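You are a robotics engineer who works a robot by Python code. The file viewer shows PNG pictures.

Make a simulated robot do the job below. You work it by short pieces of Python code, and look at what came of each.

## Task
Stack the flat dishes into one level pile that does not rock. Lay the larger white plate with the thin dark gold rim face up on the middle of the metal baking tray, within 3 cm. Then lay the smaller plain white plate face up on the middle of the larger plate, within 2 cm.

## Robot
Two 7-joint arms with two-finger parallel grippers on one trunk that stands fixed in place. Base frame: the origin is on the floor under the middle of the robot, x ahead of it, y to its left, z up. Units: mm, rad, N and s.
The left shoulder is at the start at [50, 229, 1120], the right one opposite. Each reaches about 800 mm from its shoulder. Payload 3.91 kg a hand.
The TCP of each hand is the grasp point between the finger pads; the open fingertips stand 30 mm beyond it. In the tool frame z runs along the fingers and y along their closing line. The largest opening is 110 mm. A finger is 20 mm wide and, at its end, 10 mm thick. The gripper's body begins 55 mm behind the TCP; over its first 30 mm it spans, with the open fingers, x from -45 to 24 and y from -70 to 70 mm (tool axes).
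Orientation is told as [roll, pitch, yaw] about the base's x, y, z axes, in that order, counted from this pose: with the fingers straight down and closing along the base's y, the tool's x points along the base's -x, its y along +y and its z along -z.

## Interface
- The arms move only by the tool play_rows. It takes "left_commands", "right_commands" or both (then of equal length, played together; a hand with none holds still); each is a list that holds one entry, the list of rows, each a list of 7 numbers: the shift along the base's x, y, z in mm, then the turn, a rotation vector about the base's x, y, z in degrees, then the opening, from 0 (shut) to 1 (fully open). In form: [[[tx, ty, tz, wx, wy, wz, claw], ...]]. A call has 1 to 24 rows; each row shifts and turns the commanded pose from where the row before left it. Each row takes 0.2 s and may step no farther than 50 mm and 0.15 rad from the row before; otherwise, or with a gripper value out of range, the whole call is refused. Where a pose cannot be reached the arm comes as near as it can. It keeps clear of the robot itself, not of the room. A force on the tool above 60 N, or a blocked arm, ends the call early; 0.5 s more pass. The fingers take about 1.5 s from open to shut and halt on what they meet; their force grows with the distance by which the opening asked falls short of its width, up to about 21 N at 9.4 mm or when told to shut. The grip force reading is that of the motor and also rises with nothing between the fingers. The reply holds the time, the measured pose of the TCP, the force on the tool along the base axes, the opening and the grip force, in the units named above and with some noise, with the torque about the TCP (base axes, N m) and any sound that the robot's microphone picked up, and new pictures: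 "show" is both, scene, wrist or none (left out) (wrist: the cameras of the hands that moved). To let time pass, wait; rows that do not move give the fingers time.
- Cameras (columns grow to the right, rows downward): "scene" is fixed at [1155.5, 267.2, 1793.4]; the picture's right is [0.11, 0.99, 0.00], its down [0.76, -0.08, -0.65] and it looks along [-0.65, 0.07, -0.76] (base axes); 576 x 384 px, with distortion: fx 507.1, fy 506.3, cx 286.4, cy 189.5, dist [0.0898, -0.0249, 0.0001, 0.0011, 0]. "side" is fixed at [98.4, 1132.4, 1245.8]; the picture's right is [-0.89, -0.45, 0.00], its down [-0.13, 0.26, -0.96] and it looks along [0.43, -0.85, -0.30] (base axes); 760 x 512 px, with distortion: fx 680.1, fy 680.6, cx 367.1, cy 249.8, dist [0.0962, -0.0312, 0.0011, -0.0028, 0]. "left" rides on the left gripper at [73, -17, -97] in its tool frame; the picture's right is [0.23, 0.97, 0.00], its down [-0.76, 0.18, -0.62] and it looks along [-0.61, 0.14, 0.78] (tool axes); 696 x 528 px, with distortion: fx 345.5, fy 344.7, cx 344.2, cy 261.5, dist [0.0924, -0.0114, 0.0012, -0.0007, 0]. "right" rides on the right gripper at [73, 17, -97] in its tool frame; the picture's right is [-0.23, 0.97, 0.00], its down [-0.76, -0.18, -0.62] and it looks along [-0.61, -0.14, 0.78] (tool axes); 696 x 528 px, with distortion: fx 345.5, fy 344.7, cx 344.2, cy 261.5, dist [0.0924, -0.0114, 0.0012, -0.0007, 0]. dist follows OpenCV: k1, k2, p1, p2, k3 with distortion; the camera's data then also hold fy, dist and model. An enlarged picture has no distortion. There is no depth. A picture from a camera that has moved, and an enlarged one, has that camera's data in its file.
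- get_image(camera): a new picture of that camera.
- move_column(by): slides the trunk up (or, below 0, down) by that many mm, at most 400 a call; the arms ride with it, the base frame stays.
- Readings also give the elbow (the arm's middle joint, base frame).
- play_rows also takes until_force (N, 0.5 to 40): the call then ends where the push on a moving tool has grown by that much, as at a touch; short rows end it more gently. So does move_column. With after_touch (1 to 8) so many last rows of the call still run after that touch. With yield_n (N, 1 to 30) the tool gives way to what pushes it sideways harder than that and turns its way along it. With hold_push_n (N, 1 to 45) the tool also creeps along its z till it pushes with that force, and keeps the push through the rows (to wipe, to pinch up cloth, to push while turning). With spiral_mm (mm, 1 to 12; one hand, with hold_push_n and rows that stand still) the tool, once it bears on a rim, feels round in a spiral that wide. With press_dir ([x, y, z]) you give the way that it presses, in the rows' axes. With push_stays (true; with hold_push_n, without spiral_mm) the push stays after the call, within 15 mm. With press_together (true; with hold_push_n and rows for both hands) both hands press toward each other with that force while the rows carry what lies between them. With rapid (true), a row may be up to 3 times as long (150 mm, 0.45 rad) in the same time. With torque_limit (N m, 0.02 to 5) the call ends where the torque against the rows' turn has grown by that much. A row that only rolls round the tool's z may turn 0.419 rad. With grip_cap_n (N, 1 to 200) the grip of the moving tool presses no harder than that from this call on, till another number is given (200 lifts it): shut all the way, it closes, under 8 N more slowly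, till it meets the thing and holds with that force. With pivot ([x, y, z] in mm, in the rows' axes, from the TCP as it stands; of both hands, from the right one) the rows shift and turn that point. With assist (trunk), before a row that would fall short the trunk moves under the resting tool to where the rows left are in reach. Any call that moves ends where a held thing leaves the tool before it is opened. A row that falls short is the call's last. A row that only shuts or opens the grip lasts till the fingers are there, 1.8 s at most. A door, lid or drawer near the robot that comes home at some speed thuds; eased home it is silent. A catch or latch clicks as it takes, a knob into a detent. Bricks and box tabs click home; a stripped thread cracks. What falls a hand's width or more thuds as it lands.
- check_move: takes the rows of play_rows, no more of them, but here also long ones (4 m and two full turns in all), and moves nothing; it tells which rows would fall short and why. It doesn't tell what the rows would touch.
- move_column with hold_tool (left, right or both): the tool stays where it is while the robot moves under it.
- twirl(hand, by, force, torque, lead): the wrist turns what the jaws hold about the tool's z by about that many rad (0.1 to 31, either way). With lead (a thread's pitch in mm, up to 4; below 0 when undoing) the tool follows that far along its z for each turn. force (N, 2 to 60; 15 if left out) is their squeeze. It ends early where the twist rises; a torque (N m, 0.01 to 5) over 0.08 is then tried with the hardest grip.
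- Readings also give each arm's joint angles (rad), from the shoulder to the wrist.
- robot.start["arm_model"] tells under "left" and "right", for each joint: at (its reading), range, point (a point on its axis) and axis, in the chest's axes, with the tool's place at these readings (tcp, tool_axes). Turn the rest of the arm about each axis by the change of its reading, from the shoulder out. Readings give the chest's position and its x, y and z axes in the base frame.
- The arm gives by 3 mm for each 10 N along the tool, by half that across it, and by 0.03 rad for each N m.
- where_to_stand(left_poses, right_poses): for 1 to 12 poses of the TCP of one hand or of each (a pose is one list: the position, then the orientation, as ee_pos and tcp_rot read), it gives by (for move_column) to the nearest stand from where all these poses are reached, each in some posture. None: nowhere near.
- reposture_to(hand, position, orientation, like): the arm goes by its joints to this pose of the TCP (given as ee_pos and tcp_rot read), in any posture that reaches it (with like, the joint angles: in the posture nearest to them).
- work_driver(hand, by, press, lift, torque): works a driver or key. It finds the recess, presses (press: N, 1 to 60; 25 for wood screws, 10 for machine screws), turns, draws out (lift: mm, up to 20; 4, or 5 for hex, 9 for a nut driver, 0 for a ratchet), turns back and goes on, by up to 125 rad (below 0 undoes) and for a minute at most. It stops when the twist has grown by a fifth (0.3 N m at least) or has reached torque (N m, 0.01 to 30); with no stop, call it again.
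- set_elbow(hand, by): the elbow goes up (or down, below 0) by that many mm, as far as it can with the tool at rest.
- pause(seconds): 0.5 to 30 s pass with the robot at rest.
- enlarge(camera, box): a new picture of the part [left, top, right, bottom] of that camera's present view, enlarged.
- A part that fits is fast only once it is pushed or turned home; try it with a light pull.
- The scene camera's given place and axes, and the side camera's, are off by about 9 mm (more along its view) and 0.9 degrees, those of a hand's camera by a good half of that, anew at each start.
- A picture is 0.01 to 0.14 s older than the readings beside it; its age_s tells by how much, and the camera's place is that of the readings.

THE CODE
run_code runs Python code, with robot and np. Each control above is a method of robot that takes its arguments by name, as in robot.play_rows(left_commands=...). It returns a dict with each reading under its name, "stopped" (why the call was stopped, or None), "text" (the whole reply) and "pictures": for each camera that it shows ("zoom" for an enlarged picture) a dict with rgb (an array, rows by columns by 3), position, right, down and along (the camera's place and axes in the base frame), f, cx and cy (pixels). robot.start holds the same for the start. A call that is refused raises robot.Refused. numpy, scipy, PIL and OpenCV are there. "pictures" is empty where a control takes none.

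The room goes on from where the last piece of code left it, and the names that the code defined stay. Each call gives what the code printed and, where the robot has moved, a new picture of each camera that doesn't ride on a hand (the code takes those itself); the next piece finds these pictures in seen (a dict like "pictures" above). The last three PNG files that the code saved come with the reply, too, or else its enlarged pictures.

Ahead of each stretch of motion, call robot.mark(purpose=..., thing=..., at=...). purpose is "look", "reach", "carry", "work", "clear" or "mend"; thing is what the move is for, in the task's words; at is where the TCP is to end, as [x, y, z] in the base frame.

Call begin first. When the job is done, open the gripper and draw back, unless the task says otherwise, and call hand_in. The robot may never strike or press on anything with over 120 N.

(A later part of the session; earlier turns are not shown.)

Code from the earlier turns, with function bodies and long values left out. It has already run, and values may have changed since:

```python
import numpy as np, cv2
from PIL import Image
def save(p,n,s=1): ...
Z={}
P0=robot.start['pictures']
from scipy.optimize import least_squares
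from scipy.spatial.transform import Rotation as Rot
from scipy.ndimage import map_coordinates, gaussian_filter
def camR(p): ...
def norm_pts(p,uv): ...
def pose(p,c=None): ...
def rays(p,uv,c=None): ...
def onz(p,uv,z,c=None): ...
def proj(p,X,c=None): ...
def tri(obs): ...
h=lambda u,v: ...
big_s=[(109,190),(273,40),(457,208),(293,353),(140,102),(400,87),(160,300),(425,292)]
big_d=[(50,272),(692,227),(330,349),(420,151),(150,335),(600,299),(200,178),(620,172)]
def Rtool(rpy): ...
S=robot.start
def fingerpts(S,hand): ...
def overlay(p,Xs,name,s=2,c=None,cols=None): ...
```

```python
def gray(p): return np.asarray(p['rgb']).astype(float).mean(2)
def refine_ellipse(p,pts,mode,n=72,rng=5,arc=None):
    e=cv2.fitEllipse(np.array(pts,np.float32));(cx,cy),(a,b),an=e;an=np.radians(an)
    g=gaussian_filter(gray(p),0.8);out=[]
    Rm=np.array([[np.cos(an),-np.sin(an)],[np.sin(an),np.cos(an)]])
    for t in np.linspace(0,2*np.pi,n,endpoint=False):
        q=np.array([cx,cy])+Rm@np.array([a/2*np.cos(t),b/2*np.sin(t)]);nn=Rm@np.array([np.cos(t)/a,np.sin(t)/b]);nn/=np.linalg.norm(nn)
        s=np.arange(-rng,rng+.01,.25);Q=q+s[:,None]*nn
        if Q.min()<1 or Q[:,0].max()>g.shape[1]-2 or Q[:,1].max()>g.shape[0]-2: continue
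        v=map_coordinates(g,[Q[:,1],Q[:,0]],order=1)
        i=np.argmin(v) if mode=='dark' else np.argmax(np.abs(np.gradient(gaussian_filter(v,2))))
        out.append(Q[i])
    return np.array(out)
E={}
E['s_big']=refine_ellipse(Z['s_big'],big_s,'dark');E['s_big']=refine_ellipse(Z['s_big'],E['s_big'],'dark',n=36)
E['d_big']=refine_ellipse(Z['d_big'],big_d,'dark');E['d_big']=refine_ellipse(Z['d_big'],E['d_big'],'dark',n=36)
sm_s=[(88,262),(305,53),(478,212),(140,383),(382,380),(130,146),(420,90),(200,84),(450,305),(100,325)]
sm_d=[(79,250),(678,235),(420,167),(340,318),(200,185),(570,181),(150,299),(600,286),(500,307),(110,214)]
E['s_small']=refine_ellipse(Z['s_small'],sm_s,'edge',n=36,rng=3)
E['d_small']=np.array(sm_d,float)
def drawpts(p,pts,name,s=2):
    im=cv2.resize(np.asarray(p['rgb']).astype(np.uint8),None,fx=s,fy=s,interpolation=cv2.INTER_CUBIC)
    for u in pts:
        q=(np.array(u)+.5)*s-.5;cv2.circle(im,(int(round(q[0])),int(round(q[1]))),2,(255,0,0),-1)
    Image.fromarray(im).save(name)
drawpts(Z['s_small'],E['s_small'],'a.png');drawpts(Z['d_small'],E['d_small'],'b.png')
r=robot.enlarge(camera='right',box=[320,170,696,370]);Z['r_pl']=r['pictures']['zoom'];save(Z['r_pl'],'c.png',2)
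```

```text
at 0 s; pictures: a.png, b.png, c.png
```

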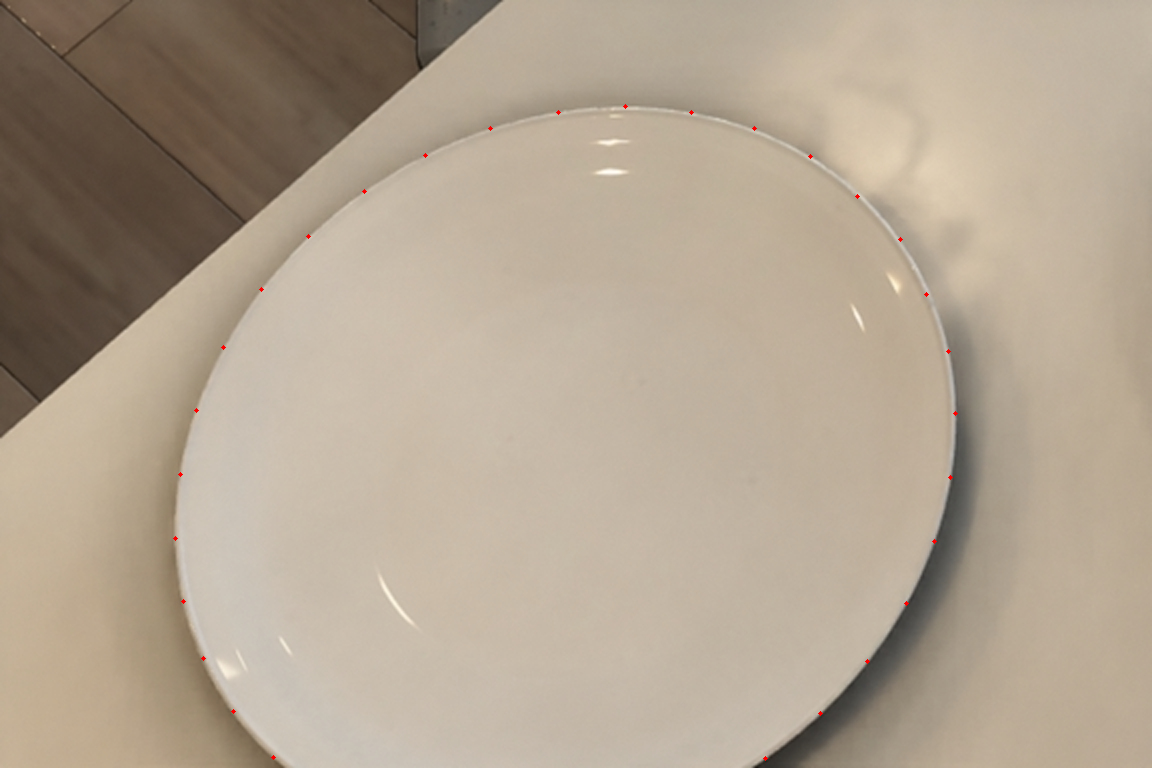

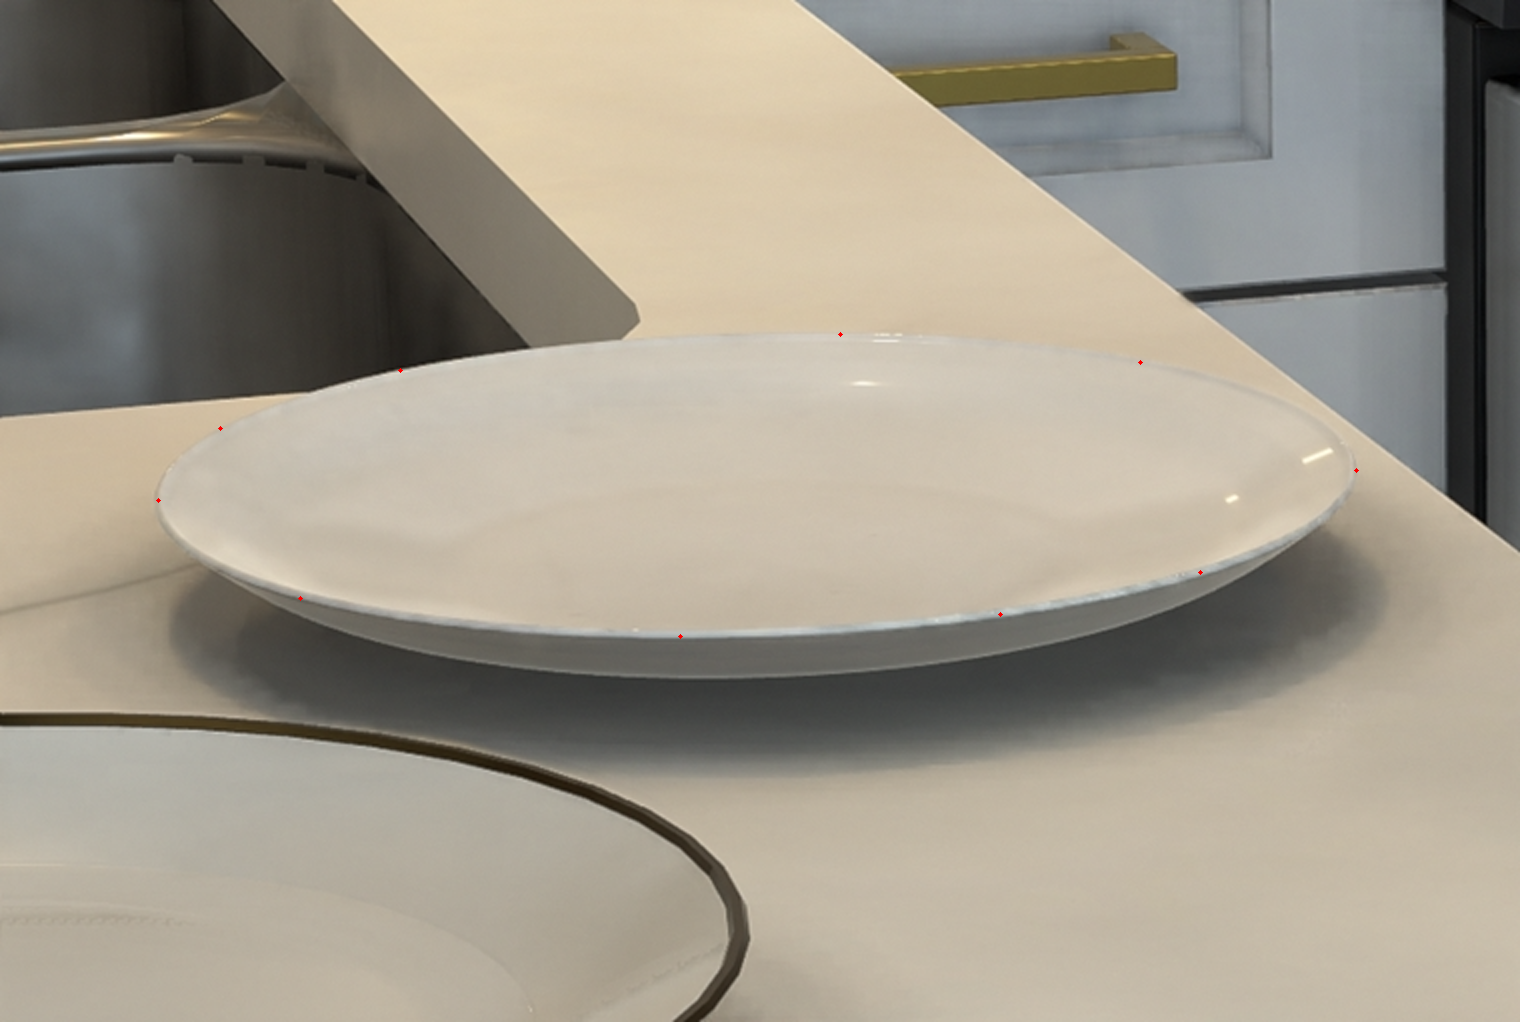

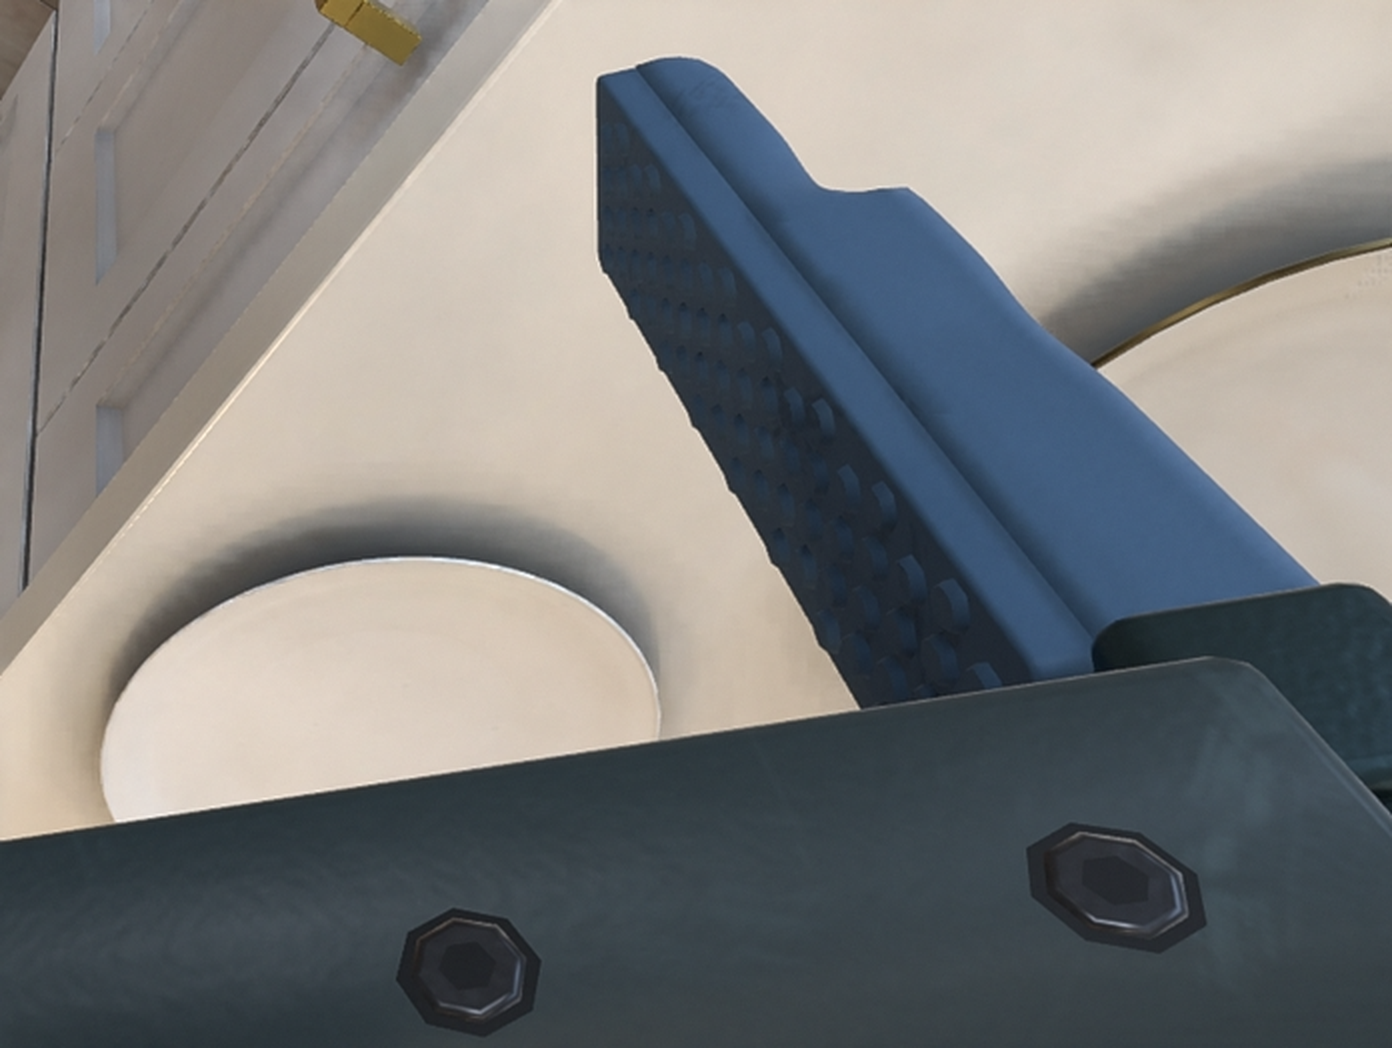

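```python
H=lambda L,s=2:(np.array(L,float)+.5)/s-.5
fl,fr=fingerpts(S,'left'),fingerpts(S,'right')
OBS=[] # (kind,cam,pic,uv,arg,sigma_px_native)
F0={'scene':507.,'side':680.,'left':345.,'right':345.}
def add(kind,cam,pic,uv,arg,sg=0.4): OBS.append((kind,cam,pic,np.atleast_2d(uv),arg,sg))
add('pt','scene',Z['s_rf'],H([(307,565),(319,497),(890,528)]),fr[[0,1,4]],.5)
add('pt','scene',Z['s_lf'],H([(296,610),(830,580)]),fl[[0,4]],.5)
add('pt','side',Z['d_f'],H([(1032,768),(1203,775),(769,859),(962,868)]),fl[[0,1,6,7]],.7)
add('pt','side',Z['d_f'],H([(500,848),(626,853),(252,921),(390,928)]),fr[[0,1,6,7]],.7)
add('pt','left',P0['left'],H([(308,252),(311,322),(713,341),(683,392)],1.5),fl[[1,0,5,4]],2)
add('pt','right',P0['right'],H([(281,329),(315,383),(710,233),(710,299)],1.5),fr[[1,0,5,4]],2)
add('circ','scene',Z['s_big'],E['s_big'],'big',.5);add('circ','side',Z['d_big'],E['d_big'],'big',.5)
add('circ','left',Z['l_tray'],H([(203,922),(270,887),(350,877),(450,893),(520,935),(544,975)]),'big')
add('circ','right',Z['r_pl'],H([(1100,363),(1200,305),(1300,266),(1385,244)]),'big')
add('circ','scene',Z['s_small'],E['s_small'],'small',.5);add('circ','side',Z['d_small'],E['d_small'],'small')
add('circ','right',Z['r_pl'],H([(101,760),(130,680),(230,600),(400,557),(520,571),(620,626),(660,710),(112,818)]),'small')
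# tray edges 0:A(-a) 1:B(+b) 2:C(+a) 3:D(-b)
for k,L in enumerate([[(100,314),(200,190),(300,70)],[(500,99),(760,193),(1000,286)],[(1046,382),(970,548),(895,703)],[(130,403),(450,558),(790,720)]]): add('tray','scene',Z['s_tray'],H(L),k,.7)
for k,L in enumerate([[(1100,277),(1250,369),(1420,464)],[(1300,552),(850,678),(400,798)],[(56,490),(120,640),(180,778)],[(150,396),(550,324),(950,254)]]): add('tray','side',Z['d_tray'],H(L),k,1.2)
for k,L in enumerate([[(380,491),(600,322),(830,146)],[(960,195),(1080,468),(1195,738)],[(1150,826),(1040,872)],[(345,625),(520,795),(700,965)]]): add('tray','left',Z['l_tray'],H(L),k,1.2)
add('edge','scene',Z['s_small'],H([(2,436),(245,222),(500,2)]),0);add('edge','scene',Z['s_tray'],H([(2,350),(150,219)]),0)
add('edge','side',Z['d_small'],H([(797,1),(1180,293),(1518,551)]),0);add('edge','side',Z['d_tray'],H([(1060,238),(1500,571)]),0,.7)
add('edge','right',Z['r_pl'],H([(558,2),(300,318),(4,675)]),0,1)
add('edge','scene',Z['s_tray'],H([(1050,382),(1150,434),(400,35),(495,87)]),1)
add('edge','side',Z['d_tray'],H([(2,875),(200,838),(1000,693),(1490,604)]),1,1)
add('edge','left',Z['l_tray'],H([(1000,75),(1068,398),(1155,828),(1197,1040)]),1,.7)
CAMS=['scene','side','left','right']
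def unpack(q):
    C={c:q[6*i:6*i+6] for i,c in enumerate(CAMS)}
    G={'big':q[24:28],'small':q[28:32],'tray':q[32:38],'ctr':q[38:42]}
    return C,G
def linedist(o,d,P,u,out):
    n=np.cross(d,u);n/=np.linalg.norm(n,axis=1)[:,None];n*=np.sign(n@out)[:,None]
    return n@(o-P)
def resid(q,verbose=False):
    C,G=unpack(q);r=[]
    for kind,cam,pic,uv,arg,sg in OBS:
        c=C[cam];f=F0[cam]
        if kind=='pt': e=((proj(pic,arg,c)-uv)*f/pic['f']).ravel()
        else:
            o,d=rays(pic,uv,c)
            if kind=='circ':
                x,y,z,R=G[arg];t=(z-o[2])/d[:,2];X=o+d*t[:,None];v=X-[x,y,z];rr=np.linalg.norm(v,axis=1);v/=rr[:,None]
                u=np.c_[-v[:,1],v[:,0],0*rr];n=np.cross(d,u);n/=np.linalg.norm(n,axis=1)[:,None]
                e=(rr-R)*np.abs((n*v).sum(1))/t*f
            elif kind=='tray':
                x,y,z,yaw,a,b=G['tray'];ea=np.array([np.cos(yaw),np.sin(yaw),0]);eb=np.array([-np.sin(yaw),np.cos(yaw),0])
                out,u,L=[(-ea,eb,a),(eb,ea,b),(ea,eb,a),(-eb,ea,b)][arg]
                e=(linedist(o,d,np.array([x,y,z])+out*L,u,out)-2.5)/((z-o[2])/d[:,2])*f
            else:
                z,yaw,x,y=G['ctr'];ea=np.array([np.cos(yaw),np.sin(yaw),0]);eb=np.array([-np.sin(yaw),np.cos(yaw),0])
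                out,u=[(-ea,eb),(eb,ea)][arg]
                e=linedist(o,d,np.array([x,y,z]),u,out)/((z-o[2])/d[:,2])*f
        if verbose: print(kind,cam,arg if kind!='pt' else '',np.round(e,1) if len(e)<12 else ('rms',np.sqrt((e**2).mean()).round(2)))
        r.append(e/sg)
    for c in CAMS:
        k=1 if c in('scene','side') else .55
        r.append(C[c]/(k*np.array([5,5,8,.009,.009,.009])))
    return np.concatenate(r)
q0=np.r_[np.zeros(24),703,380,938,112,720,70,935,105,435,530,930,.93,200,140,912,.8,190,476]
sol=least_squares(resid,q0,loss='soft_l1',x_scale='jac');resid(sol.x,True);C,G=unpack(sol.x)
for c in CAMS: print(c,C[c][:3],np.degrees(C[c][3:]))
sd=np.sqrt(np.diag(np.linalg.inv(sol.jac.T@sol.jac)))
print(G,unpack(sd)[1])
```

```text
pt scene  [-0.1 -0.1 -0.1 -0.3 -0.4 -0.1]
pt scene  [ 0.2 -0.1 -0.3 -0.1]
pt side  [-0.3  0.1 -0.1 -0.   0.   0.3  0.1  0.2]
pt side  [-0.3 -0.2 -0.1 -0.2  0.1  0.2  0.2  0.1]
pt left  [ 1.1  0.6 -0.2 -0.8 -0.  -0.5 -0.5  1.5]
pt right  [ 0.6 -2.2  2.2  0.4 -0.2 -2.4 -0.2  2.8]
circ scene big ('rms', np.float64(0.09))
circ side big ('rms', np.float64(0.18))
circ left big [-0.1  0.3 -0.2 -0.2 -0.  -0. ]
circ right big [-0.2  0.2  0.1 -0. ]
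circ scene small ('rms', np.float64(0.18))
circ side small [-0.3  0.1 -0.1  0.   0.2 -0.3  0.2 -0.1 -0.1  0.2]
circ right small [-0.3  0.   0.   0.1 -0.  -0.1 -0.1  0. ]
tray scene 0 [-0.   0.5  0.4]
tray scene 1 [-1.4  0.4  0.9]
tray scene 2 [-0.2  0.4  0.3]
tray scene 3 [-0.1  0.6  0.9]
tray side 0 [ 1.3 -0.7 -0.5]
tray side 1 [-1.7  0.3  0.6]
tray side 2 [-0.4 -0.1 -0. ]
tray side 3 [0.5 0.6 0. ]
tray left 0 [-0.1 -0.3 -0.5]
tray left 1 [ 0.2  0.  -0.9]
tray left 2 [-0.1 -0.3]
tray left 3 [-1.  -0.7 -1.4]
edge scene 0 [0.1 0.3 0.1]
edge scene 0 [-0.1  0.1]
edge side 0 [-0.1 -0.1 -0.1]
edge side 0 [-0.8 -0.2]
edge right 0 [ 0.1 -0.2  0.3]
edge scene 1 [ 0.1  0.3  0.1 -0.1]
edge side 1 [ 0.2 -0.1 -0.2 -0.3]
edge left 1 [-0.3  0.2  0.  -0.2]
scene [ 4.01 -2.47 20.08] [-0.22  0.28 -0.36]
side [-1.34 -0.21  4.52] [-0.17  0.26  0.4 ]
left [ 0.07 -2.06  0.31] [ 0.36  0.14 -0.04]
right [ 6.19 -3.06  8.06] [-0.19 -0.19  0.57]
{'big': array([699.52, 388.13, 937.43, 110.81]), 'small': array([738.45, 107.76, 933.2 ,  99.36]), 'tray': array([432.  , 533.68, 929.14,   0.93, 192.89, 132.1 ]), 'ctr': array([913.65,   0.78, 187.74, 482.05])} {'big': array([1.15, 1.02, 0.91, 0.33]), 'small': array([1.15, 0.88, 0.93, 0.33]), 'tray': array([1.02, 1.28, 1.  , 0.  , 0.74, 0.74]), 'ctr': array([0.95, 0.  , 1.02, 1.34])}
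at 0 s; pictures: none, as the robot has not moved
```

```python
def circ(x,y,z,r,n=90):
    t=np.linspace(0,2*np.pi,n,endpoint=False);return np.c_[x+r*np.cos(t),y+r*np.sin(t),z+0*t]
def stretch(p,name,s=2,lo=2,hi=99.5):
    a=np.asarray(p['rgb']).astype(float);l,hh=np.percentile(a,[lo,hi]);a=np.clip((a-l)/(hh-l),0,1)*255
    save({'rgb':a},name,s)
def avgzoom(c,b,n=4):
    ps=[robot.enlarge(camera=c,box=b)['pictures']['zoom'] for i in range(n)]
    p=dict(ps[0]);p['rgb']=np.mean([np.asarray(x['rgb'],float) for x in ps],0);return p
def clahe(p,name,s=2,cl=4):
    g=cv2.createCLAHE(cl,(4,4)).apply(gray(p).astype(np.uint8));save({'rgb':np.dstack([g]*3)},name,s)
Z['d_big2']=avgzoom('side',[135,215,312,320]);clahe(Z['d_big2'],'a.png')
Z['s_big2']=avgzoom('scene',[250,243,392,365]);clahe(Z['s_big2'],'b.png')
Z['d_small2']=avgzoom('side',[243,182,369,262]);clahe(Z['d_small2'],'c.png')
```

```text
at 0 s; pictures: a.png, b.png, c.png
```

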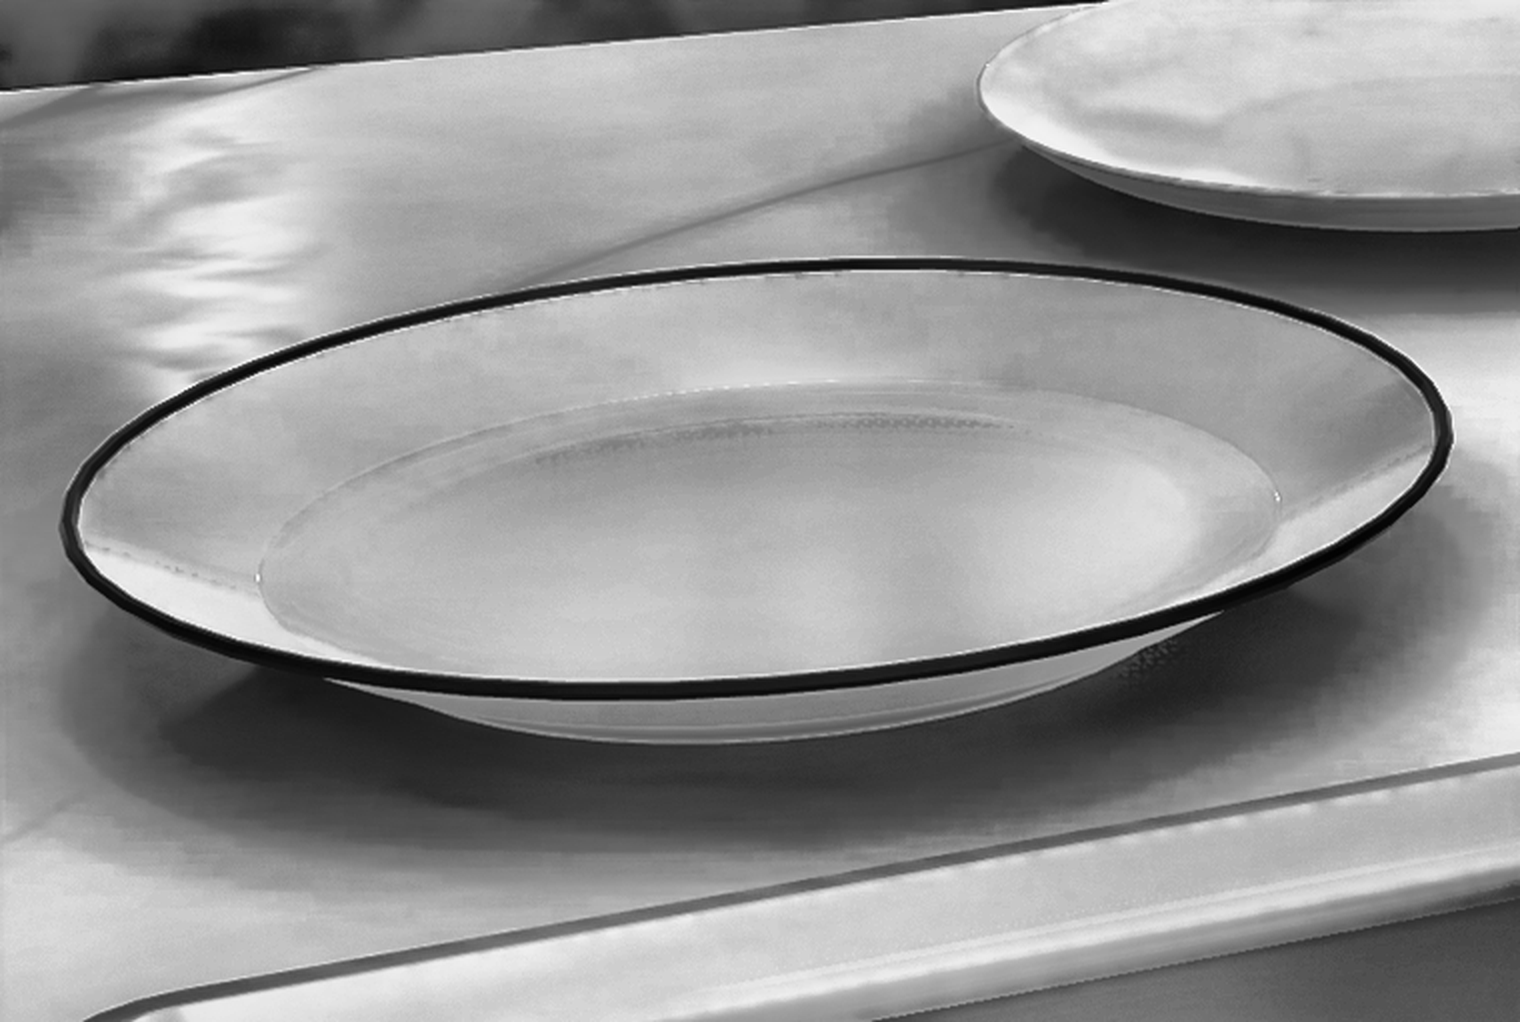

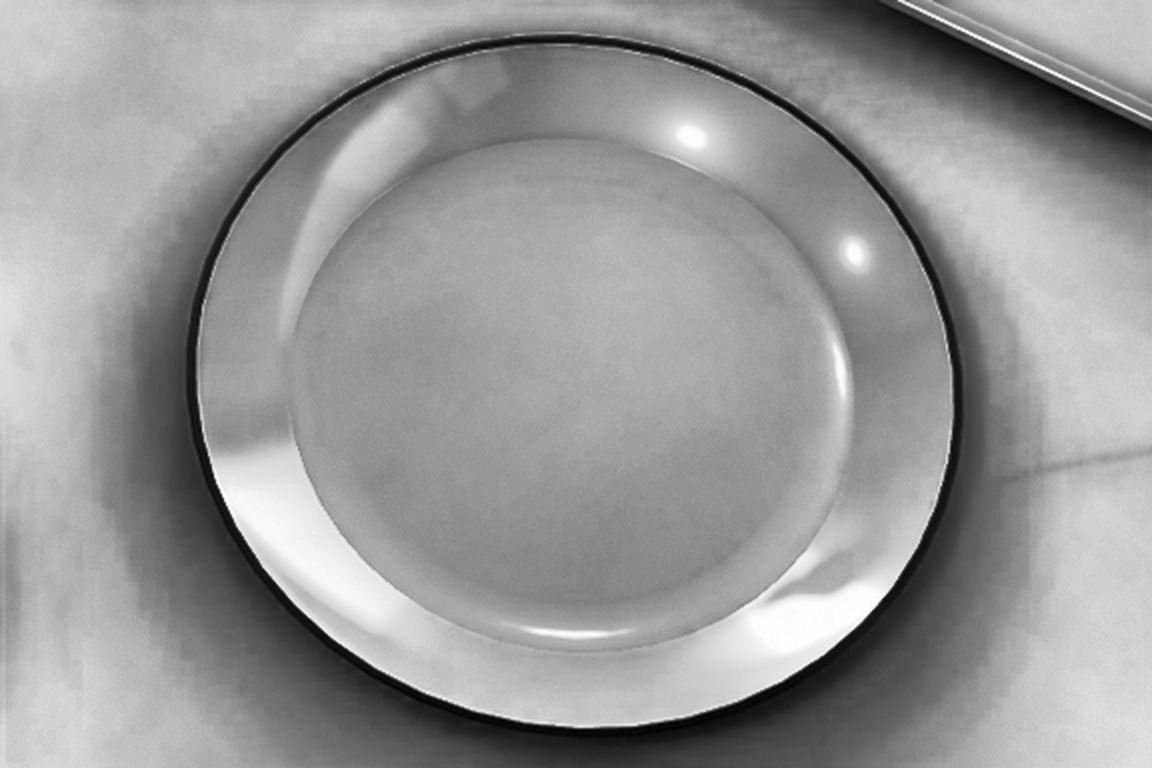

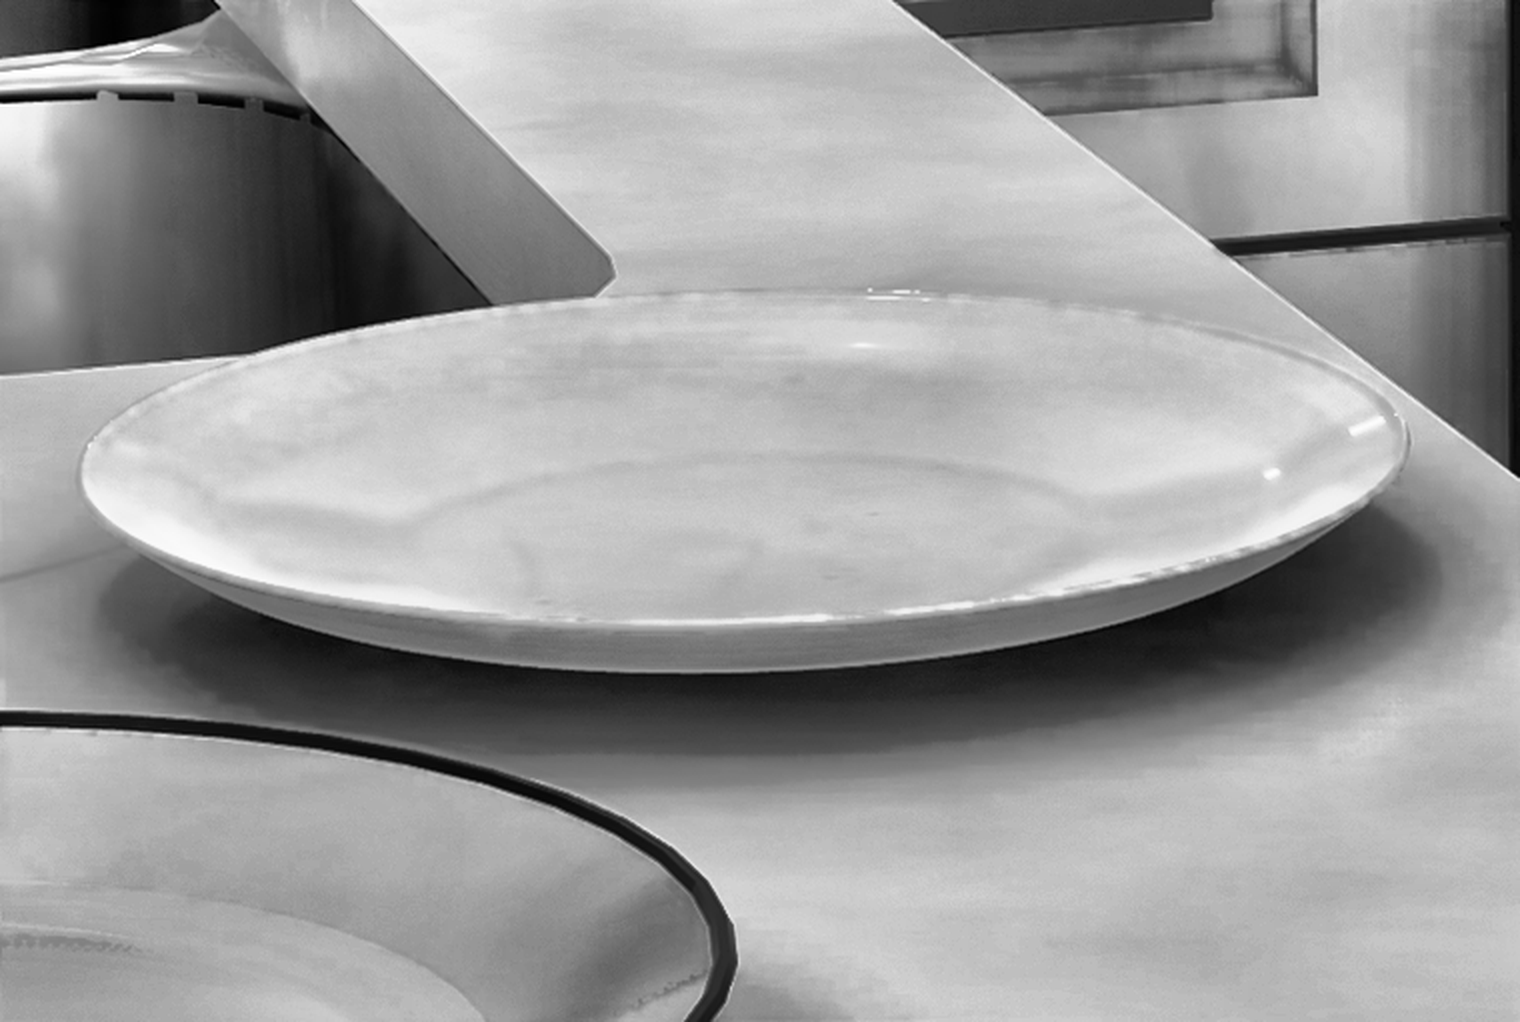

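```python
ZC=G['ctr'][0]
def rz(pic,uv,cam,ctr,zs):
    return np.array([np.linalg.norm(onz(pic,uv,z,C[cam])[:,:2]-ctr[:2],axis=1) for z in zs])
def fit_rz(obs,ctr,r0,z0):
    f=lambda q:np.concatenate([rz(p,uv,c,ctr,[q[1]])[0]-q[0] for p,uv,c in obs])
    s=least_squares(f,[r0,z0]);return s.x[0].round(1),(s.x[1]-ZC).round(1),np.abs(s.fun).max().round(1)
B=G['big'];Sm=G['small']
well_d=H([(258,578),(1279,498),(800,381),(450,440),(1130,402),(330,490),(650,395),(1240,445)])
well_s=H([(289,390),(853,400),(560,138),(590,652),(340,560),(780,585),(380,198),(700,170)])
print('well edge',fit_rz([(Z['d_big2'],well_d,'side')],B,80,925),fit_rz([(Z['s_big2'],well_s,'scene')],B,80,925))
print('floor edge',fit_rz([(Z['d_big2'],H([(540,462),(700,432),(850,421),(1000,427)]),'side'),(Z['s_big2'],H([(560,190),(500,197),(640,200)]),'scene')],B,70,918))
print('gold inner',fit_rz([(Z['d_big2'],H([(80,525),(1434,435),(850,270),(640,682)]),'side')],B,110,938))
print('gold outer',fit_rz([(Z['d_big2'],H([(60,525),(1452,435),(850,257),(640,699)]),'side')],B,110,938))
zs=ZC+np.arange(0,26,2.)
sil=H([(330,680),(400,703),(470,724),(560,739),(680,744),(800,740),(950,718),(1050,690),(1120,660),(1220,614)])
print('big underside bound');print(np.c_[zs-ZC,rz(Z['d_big2'],sil,'side',B,zs)].round(1))
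sil=H([(130,548),(200,590),(300,626),(450,657),(700,673),(900,661),(1100,626),(1220,590),(1300,548),(1370,502)])
print('small underside bound');print(np.c_[zs-ZC,rz(Z['d_small2'],sil,'side',Sm,zs)].round(1))
```

```text
well edge (np.float64(83.1), np.float64(10.7), np.float64(1.3)) (np.float64(83.6), np.float64(9.5), np.float64(3.4))
floor edge (np.float64(66.5), np.float64(8.2), np.float64(1.5))
gold inner (np.float64(108.0), np.float64(24.0), np.float64(1.1))
gold outer (np.float64(113.3), np.float64(24.3), np.float64(1.6))
big underside bound
[[  0.   75.9  71.8  71.1  70.9  70.2  70.6  70.6  70.2  69.8  75.5]
 [  2.   77.6  74.7  75.   75.5  75.3  76.   75.6  74.5  73.3  77.4]
 [  4.   79.7  77.9  79.   80.2  80.5  81.3  80.7  79.   77.   79.6]
 [  6.   82.1  81.3  83.2  85.   85.7  86.6  85.7  83.6  81.   82.1]
 [  8.   84.8  85.   87.6  89.9  91.   91.9  90.9  88.3  85.1  84.9]
 [ 10.   87.8  88.8  92.   94.8  96.2  97.3  96.   93.   89.3  88. ]
 [ 12.   91.1  92.8  96.6  99.8 101.5 102.6 101.2  97.9  93.7  91.3]
 [ 14.   94.5  97.  101.3 104.8 106.7 107.9 106.3 102.7  98.2  94.9]
 [ 16.   98.2 101.3 106.  109.9 112.  113.2 111.5 107.7 102.8  98.6]
 [ 18.  102.  105.7 110.8 114.9 117.3 118.6 116.7 112.7 107.4 102.5]
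 [ 20.  106.  110.2 115.6 120.  122.6 123.9 122.  117.7 112.2 106.5]
 [ 22.  110.2 114.8 120.5 125.2 127.8 129.2 127.2 122.7 117.  110.7]
 [ 24.  114.4 119.5 125.5 130.3 133.1 134.5 132.4 127.8 121.8 115. ]]
small underside bound
[[  0.   97.1  82.2  70.3  61.   55.3  55.8  62.5  72.1  83.3 100.4]
 [  2.   95.   82.2  72.6  65.8  62.1  62.3  66.7  73.9  82.8  97.9]
 [  4.   93.5  82.8  75.5  71.1  69.   68.9  71.2  76.3  83.   95.9]
 [  6.   92.5  84.   78.9  76.6  75.9  75.5  76.2  79.3  83.8  94.5]
 [  8.   92.1  85.8  82.9  82.4  82.8  82.2  81.5  82.9  85.2  93.7]
 [ 10.   92.3  88.2  87.2  88.3  89.8  88.9  87.   86.8  87.2  93.4]
 [ 12.   93.   91.1  91.8  94.4  96.7  95.7  92.7  91.2  89.7  93.8]
 [ 14.   94.4  94.5  96.8 100.6 103.6 102.4  98.6  95.9  92.8  94.7]
 [ 16.   96.4  98.3 102.1 106.9 110.5 109.3 104.7 100.9  96.3  96.2]
 [ 18.   98.8 102.5 107.5 113.3 117.4 116.1 110.9 106.1 100.2  98.3]
 [ 20.  101.7 107.  113.2 119.7 124.4 122.9 117.1 111.6 104.5 100.9]
 [ 22.  105.1 111.8 119.  126.3 131.3 129.8 123.5 117.2 109.2 103.9]
 [ 24.  108.9 116.9 124.9 132.8 138.2 136.6 129.9 123.  114.1 107.4]]
at 0 s; pictures: none, as the robot has not moved
```

```python
def Rg(psi,th):
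    p,t=np.radians([psi,th]);f=np.array([np.cos(p),np.sin(p),0]);up=np.array([0,0,1.])
    z=f*np.cos(t)-up*np.sin(t);y=-f*np.sin(t)-up*np.cos(t);return np.c_[np.cross(y,z),y,z]
def rpy(R): return Rot.from_matrix(R@np.diag([-1.,1,-1])).as_euler('xyz')
def tcp_from_tip(ctr,psi,th,r,z,w):
    # lower finger's inner tip corner at radius r, height z (abs)
    R=Rg(psi,th);p=np.radians(psi);f=np.array([np.cos(p),np.sin(p),0])
    tip=np.array([ctr[0],ctr[1],z])-f*r
    return tip-R@np.array([0,w/2,30]),R
def rows_from(poses,p0,R0):
    rows=[];p,R=np.array(p0,float),R0
    for q,Q,w in poses:
        rows.append([*map(float,q-p),*map(float,np.degrees(Rot.from_matrix(Q@R.T).as_rotvec())),float(w)]);p,R=q,Q
    return rows
T=G['tray']
pg,Rgb=tcp_from_tip(B,12,31,89,ZC+10.5,24)
ppre,_=tcp_from_tip(B,12,31,135,ZC+42,24)
pp,Rp=tcp_from_tip(T,-5,34,89,ZC+12,32)
ps,Rs=tcp_from_tip(Sm,-10,33,85,ZC+9,24)
p0=np.array(S['left_ee_pos']);R0=Rtool(S['left_tcp_rot'])
up=np.array([0,0,1.])
seq=[(ppre,Rgb,.2),(pg,Rgb,.2),(pg+60*up,Rgb,0),(pp+50*up,Rp,0),(pp,Rp,0),(pp+[-50,0,60],Rp,.2),(ps+[-50,0,60],Rs,.2),(ps,Rs,.2),(ps+70*up,Rs,0),(pp+60*up,Rp,0)]
print(pg,ppre,pp,ps)
print(robot.check_move(left_commands=[rows_from(seq,p0,R0)])['text'])
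print(robot.where_to_stand(left_poses=[[*map(float,p),*map(float,rpy(R))] for p,R,w in seq])['text'])
AM=S['arm_model']
def fk(hand,q,chest=np.array([1.2,-.4,1118.8])):
    m=AM[hand];R=np.eye(3);t=np.zeros(3);pts=[]
    for i in range(7):
        P=np.array(m['point'][i]);pts.append(R@P+t+chest)
        Ri=Rot.from_rotvec(np.array(m['axis'][i])*(q[i]-m['at'][i])).as_matrix()
        t=t+R@(P-Ri@P);R=R@Ri
    return R@np.array(m['tcp'])+t+chest,R@np.array(m['tool_axes']).T,np.array(pts)
def ik(hand,p,R,q0):
    rg=np.array(AM[hand]['range'])
    def f(q):
        a,A,_=fk(hand,q);return np.r_[a-p,300*Rot.from_matrix(A@R.T).as_rotvec(),3*(q-q0)]
    s=least_squares(f,np.clip(q0,rg[:,0]+.02,rg[:,1]-.02),bounds=(rg[:,0]+.01,rg[:,1]-.01));return s.x,np.linalg.norm(s.fun[:6])
q=np.array(S['left_joint angles']);p,R=p0,R0
for P_,R_,w in seq:
    rv=Rot.from_matrix(R_@R.T).as_rotvec()
    for s in np.linspace(0,1,12)[1:]:
        q,e=ik('left',p+(P_-p)*s,Rot.from_rotvec(rv*s).as_matrix()@R,q)
    p,R=P_,R_;print(q,round(e,1),fk('left',q)[2][[3,5]].round().tolist())
```

```text
[593.36 365.57 949.89] [548.36 356.   981.39] [327.47 542.82 955.69] [636.4  125.76 949.06]
left hand would fall short: row 7, 8, 9 (row 7: the arm would meet the other arm; short by 26.0 mm and 0.0 rad; another posture of the arm reaches the last pose; with assist the robot looks for a place from which the rows are in reach)
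by: 100.0
[-0.9   2.03  0.63  2.04 -2.65  0.87  0.11] 0.0 [[178.0, 501.0, 1198.0], [389.0, 322.0, 1079.0]]
[-1.07  2.15  0.67  1.83 -2.71  0.76  0.2 ] 0.0 [[217.0, 481.0, 1192.0], [434.0, 332.0, 1048.0]]
[-0.88  2.15  0.63  1.86 -2.5   0.76  0.03] 0.0 [[199.0, 482.0, 1220.0], [434.0, 332.0, 1108.0]]
[-0.76  0.82  1.26  2.06 -1.6   1.15 -1.91] 0.0 [[-80.0, 468.0, 971.0], [171.0, 557.0, 1112.0]]
[-0.75  0.74  1.13  2.04 -1.64  1.06 -2.  ] 0.0 [[-90.0, 452.0, 956.0], [171.0, 557.0, 1062.0]]
[-0.81  0.71  1.41  2.11 -1.51  1.25 -1.98] 0.0 [[-109.0, 445.0, 963.0], [121.0, 557.0, 1122.0]]
[-1.13  2.51  1.    1.91 -2.44  0.86  0.03] 0.0 [[291.0, 398.0, 1220.0], [429.0, 153.0, 1113.0]]
[-1.14  2.56  0.82  1.77 -2.57  0.63  0.16] 35.6 [[299.0, 388.0, 1217.0], [463.0, 183.0, 1070.0]]
[-1.14  2.56  1.01  1.72 -2.34  0.73 -0.11] 8.8 [[299.0, 386.0, 1220.0], [475.0, 162.0, 1125.0]]
[-0.89  0.86  1.32  2.06 -1.54  1.08 -1.89] 0.0 [[-91.0, 477.0, 997.0], [171.0, 557.0, 1122.0]]
at 0 s; pictures: scene, side
```

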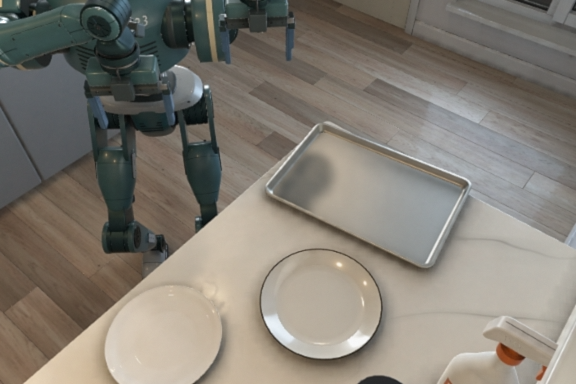

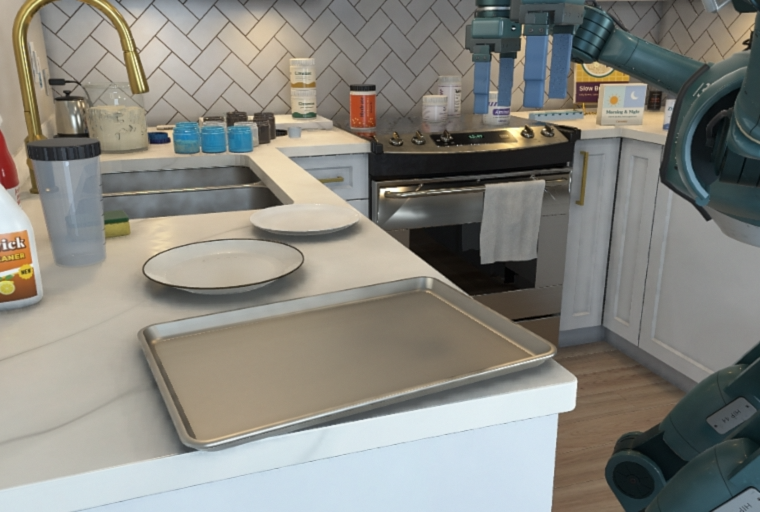

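```python
pr0=np.array(S['right_ee_pos']);Rr0=Rtool(S['right_tcp_rot']);FL=np.diag([-1.,-1,1])
for flip in (np.eye(3),FL):
  for psp in (55,63,75):
    a,Ra=tcp_from_tip(Sm,45,30,85,ZC+9,24);b,Rb=tcp_from_tip(T,psp,35,85,ZC+24,16)
    sq=[(a+[-40,-40,40],Ra@flip,.2),(a,Ra@flip,.2),(a+70*up,Ra@flip,0),(b+50*up,Rg(psp,25)@flip,0),(b,Rb@flip,0)]
    print(flip[0,0],psp,robot.check_move(right_commands=[rows_from(sq,pr0,Rr0)])['text'])
for psi in (-20,-30,-40):
    ps,Rs=tcp_from_tip(Sm,psi,33,85,ZC+9,24)
    sq=seq[:6]+[(ps-60*Rs[:,2],Rs,.2),(ps,Rs,.2),(ps+50*up,Rs,0),(pp+60*up,Rp,0)]
    print(psi,robot.check_move(left_commands=[rows_from(sq,p0,R0)])['text'])
# obstacles
print('cup',onz(P0['side'],[(80,262)],ZC,C['side']),'bottle',onz(P0['side'],[(40,303)],ZC,C['side']),'sponge',onz(P0['side'],[(128,235)],ZC,C['side']))
```

```text
1.0 55 right hand would fall short: row 4, 5 (row 4: the arm would meet the robot's body; short by 194.0 mm and 0.07 rad; no clear posture reaches the last pose from here; with assist the robot looks for a place from which the rows are in reach)
1.0 63 right hand would fall short: row 4, 5 (row 4: the arm would meet the robot's body; short by 166.0 mm and 0.122 rad; no clear posture reaches the last pose from here; with assist the robot looks for a place from which the rows are in reach)
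1.0 75 right hand would fall short: row 4, 5 (row 4: joint 2, 7 at its end (1 is at the shoulder); short by 129.0 mm and 0.14 rad; no clear posture reaches the last pose from here; with assist the robot looks for a place from which the rows are in reach)
-1.0 55 right hand would fall short: row 4, 5 (row 4: joint 2 at its end (1 is at the shoulder); short by 123.0 mm and 0.052 rad; no clear posture reaches the last pose from here; with assist the robot looks for a place from which the rows are in reach)
-1.0 63 right hand would fall short: row 4, 5 (row 4: joint 2 at its end (1 is at the shoulder); short by 99.0 mm and 0.07 rad; no clear posture reaches the last pose from here; with assist the robot looks for a place from which the rows are in reach)
-1.0 75 right hand would fall short: row 4, 5 (row 4: joint 2 at its end (1 is at the shoulder); short by 79.0 mm and 0.087 rad; no clear posture reaches the last pose from here; with assist the robot looks for a place from which the rows are in reach)
-20 every row is in reach
-30 every row is in reach
-40 every row is in reach
cup [[942.03 428.04 913.65]] bottle [[852.66 570.3  913.65]] sponge [[987.84 285.86 913.65]]
at 0 s; pictures: scene, side
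```

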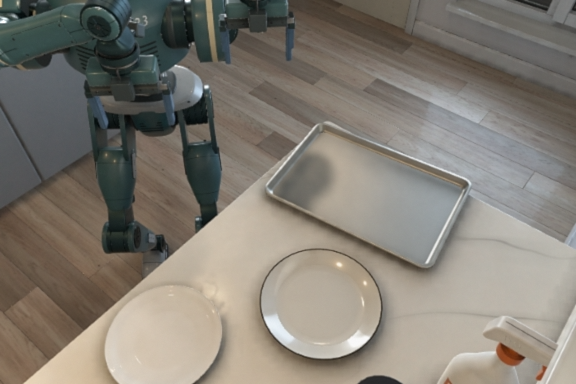

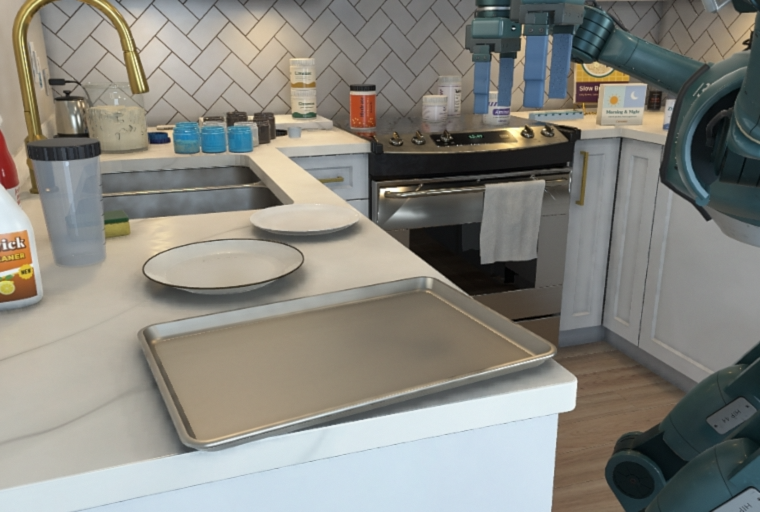

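```python
from scipy.interpolate import PchipInterpolator
from scipy.spatial.transform import Slerp
def ease(n,a=.3):
    t=(np.arange(n)+.5)/n;v=np.minimum(1,np.minimum(t,1-t)/a);s=np.cumsum(v);return s/s[-1]
def handpts(p,R,w):
    L=[[x,s*(w/2+t),z] for s in(-1,1) for x in(-10,10) for t,z in((0,30),(10,30),(14,5),(16,-50))]
    L+=[[x,s*59,z] for s in(-1,1) for x in(-25,0,25) for z in(-55,-70,-105)]
    return p+np.array(L,float)@R.T
def show(r,hand='left'):
    R=Rtool(r[hand+'_tcp_rot']);z=R[:,2]
    print('t',r['t'],'stopped',r['stopped'],'| pos',r[hand+'_ee_pos'],'psi/th/roll',np.degrees([np.arctan2(z[1],z[0]),np.arcsin(-z[2]),np.arcsin(R[2,0])]).round(1),'w',r[hand+'_gripper_width'],'gf',r[hand+'_grip_force'])
    print('  F',r[hand+'_force'],'T',r[hand+'_ft_torque'],'q',r[hand+'_joint angles'],'elbow',r[hand+'_elbow'],'chest',r['chest position'])
    ex={k:v for k,v in r.items() if k not in S and k!='pictures'}
    if ex: print('  ',ex)
W=26
ppre,Rgb=tcp_from_tip(B,12,31,130,ZC+30,W)
n=20;ss=ease(n,.25);sl=Slerp([0,1],Rot.from_matrix([R0,Rgb]))
c1=ppre+np.array([-110,-20,75.])
poses=[((1-s)**2*p0+2*s*(1-s)*c1+s*s*ppre,sl(s).as_matrix(),1+(W/110-1)*min(1,s*1.4)) for s in ss]
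rows=rows_from(poses,p0,R0);A=np.array(rows)
print(np.linalg.norm(A[:,:3],axis=1).max(),np.linalg.norm(A[:,3:6],axis=1).max(),[round(handpts(p,R,w*110)[:,2].min()) for p,R,w in poses])
ck=robot.check_move(left_commands=[rows])['text'];print(ck)
if ck.startswith('every'):
    robot.mark(purpose='reach',thing='larger white plate with the thin dark gold rim',at=[float(v) for v in pg])
    r=robot.play_rows(left_commands=[rows],show='wrist');show(r);print(ppre)
    cmd=(ppre,Rgb);last=r
    save(r['pictures']['left'],'a.png',2);L1=r['pictures']['left']
    Z['d1']=robot.enlarge(camera='side',box=[230,160,460,310])['pictures']['zoom']
    overlay(Z['d1'],[handpts(np.array(r['left_ee_pos']),Rtool(r['left_tcp_rot']),r['left_gripper_width'])],'b.png',c=C['side'])
```

```text
27.820466286376274 7.577628345438772 [1166, 1159, 1147, 1131, 1111, 1090, 1071, 1052, 1036, 1020, 1006, 994, 983, 971, 960, 950, 943, 939, 936, 935]
every row is in reach
t 4.5 stopped None | pos [552.8, 357.1, 971.1] psi/th/roll [12.  30.9  0.1] w 27.7 gf 0.0
  F [0.4, 0.0, -0.1] T [-0.01, -0.01, -0.01] q [-0.949, 2.056, 0.632, 2.014, -2.693, 0.86, 0.157] elbow [184.7, 499.7, 1196.2] chest [1.3, -0.4, 1118.8]
   {"left joints allow a turn about the tool's z of": [3.665, -2.967]}
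[553.76 357.15 970.25]
at 4 s; pictures: scene, side, a.png, b.png
```

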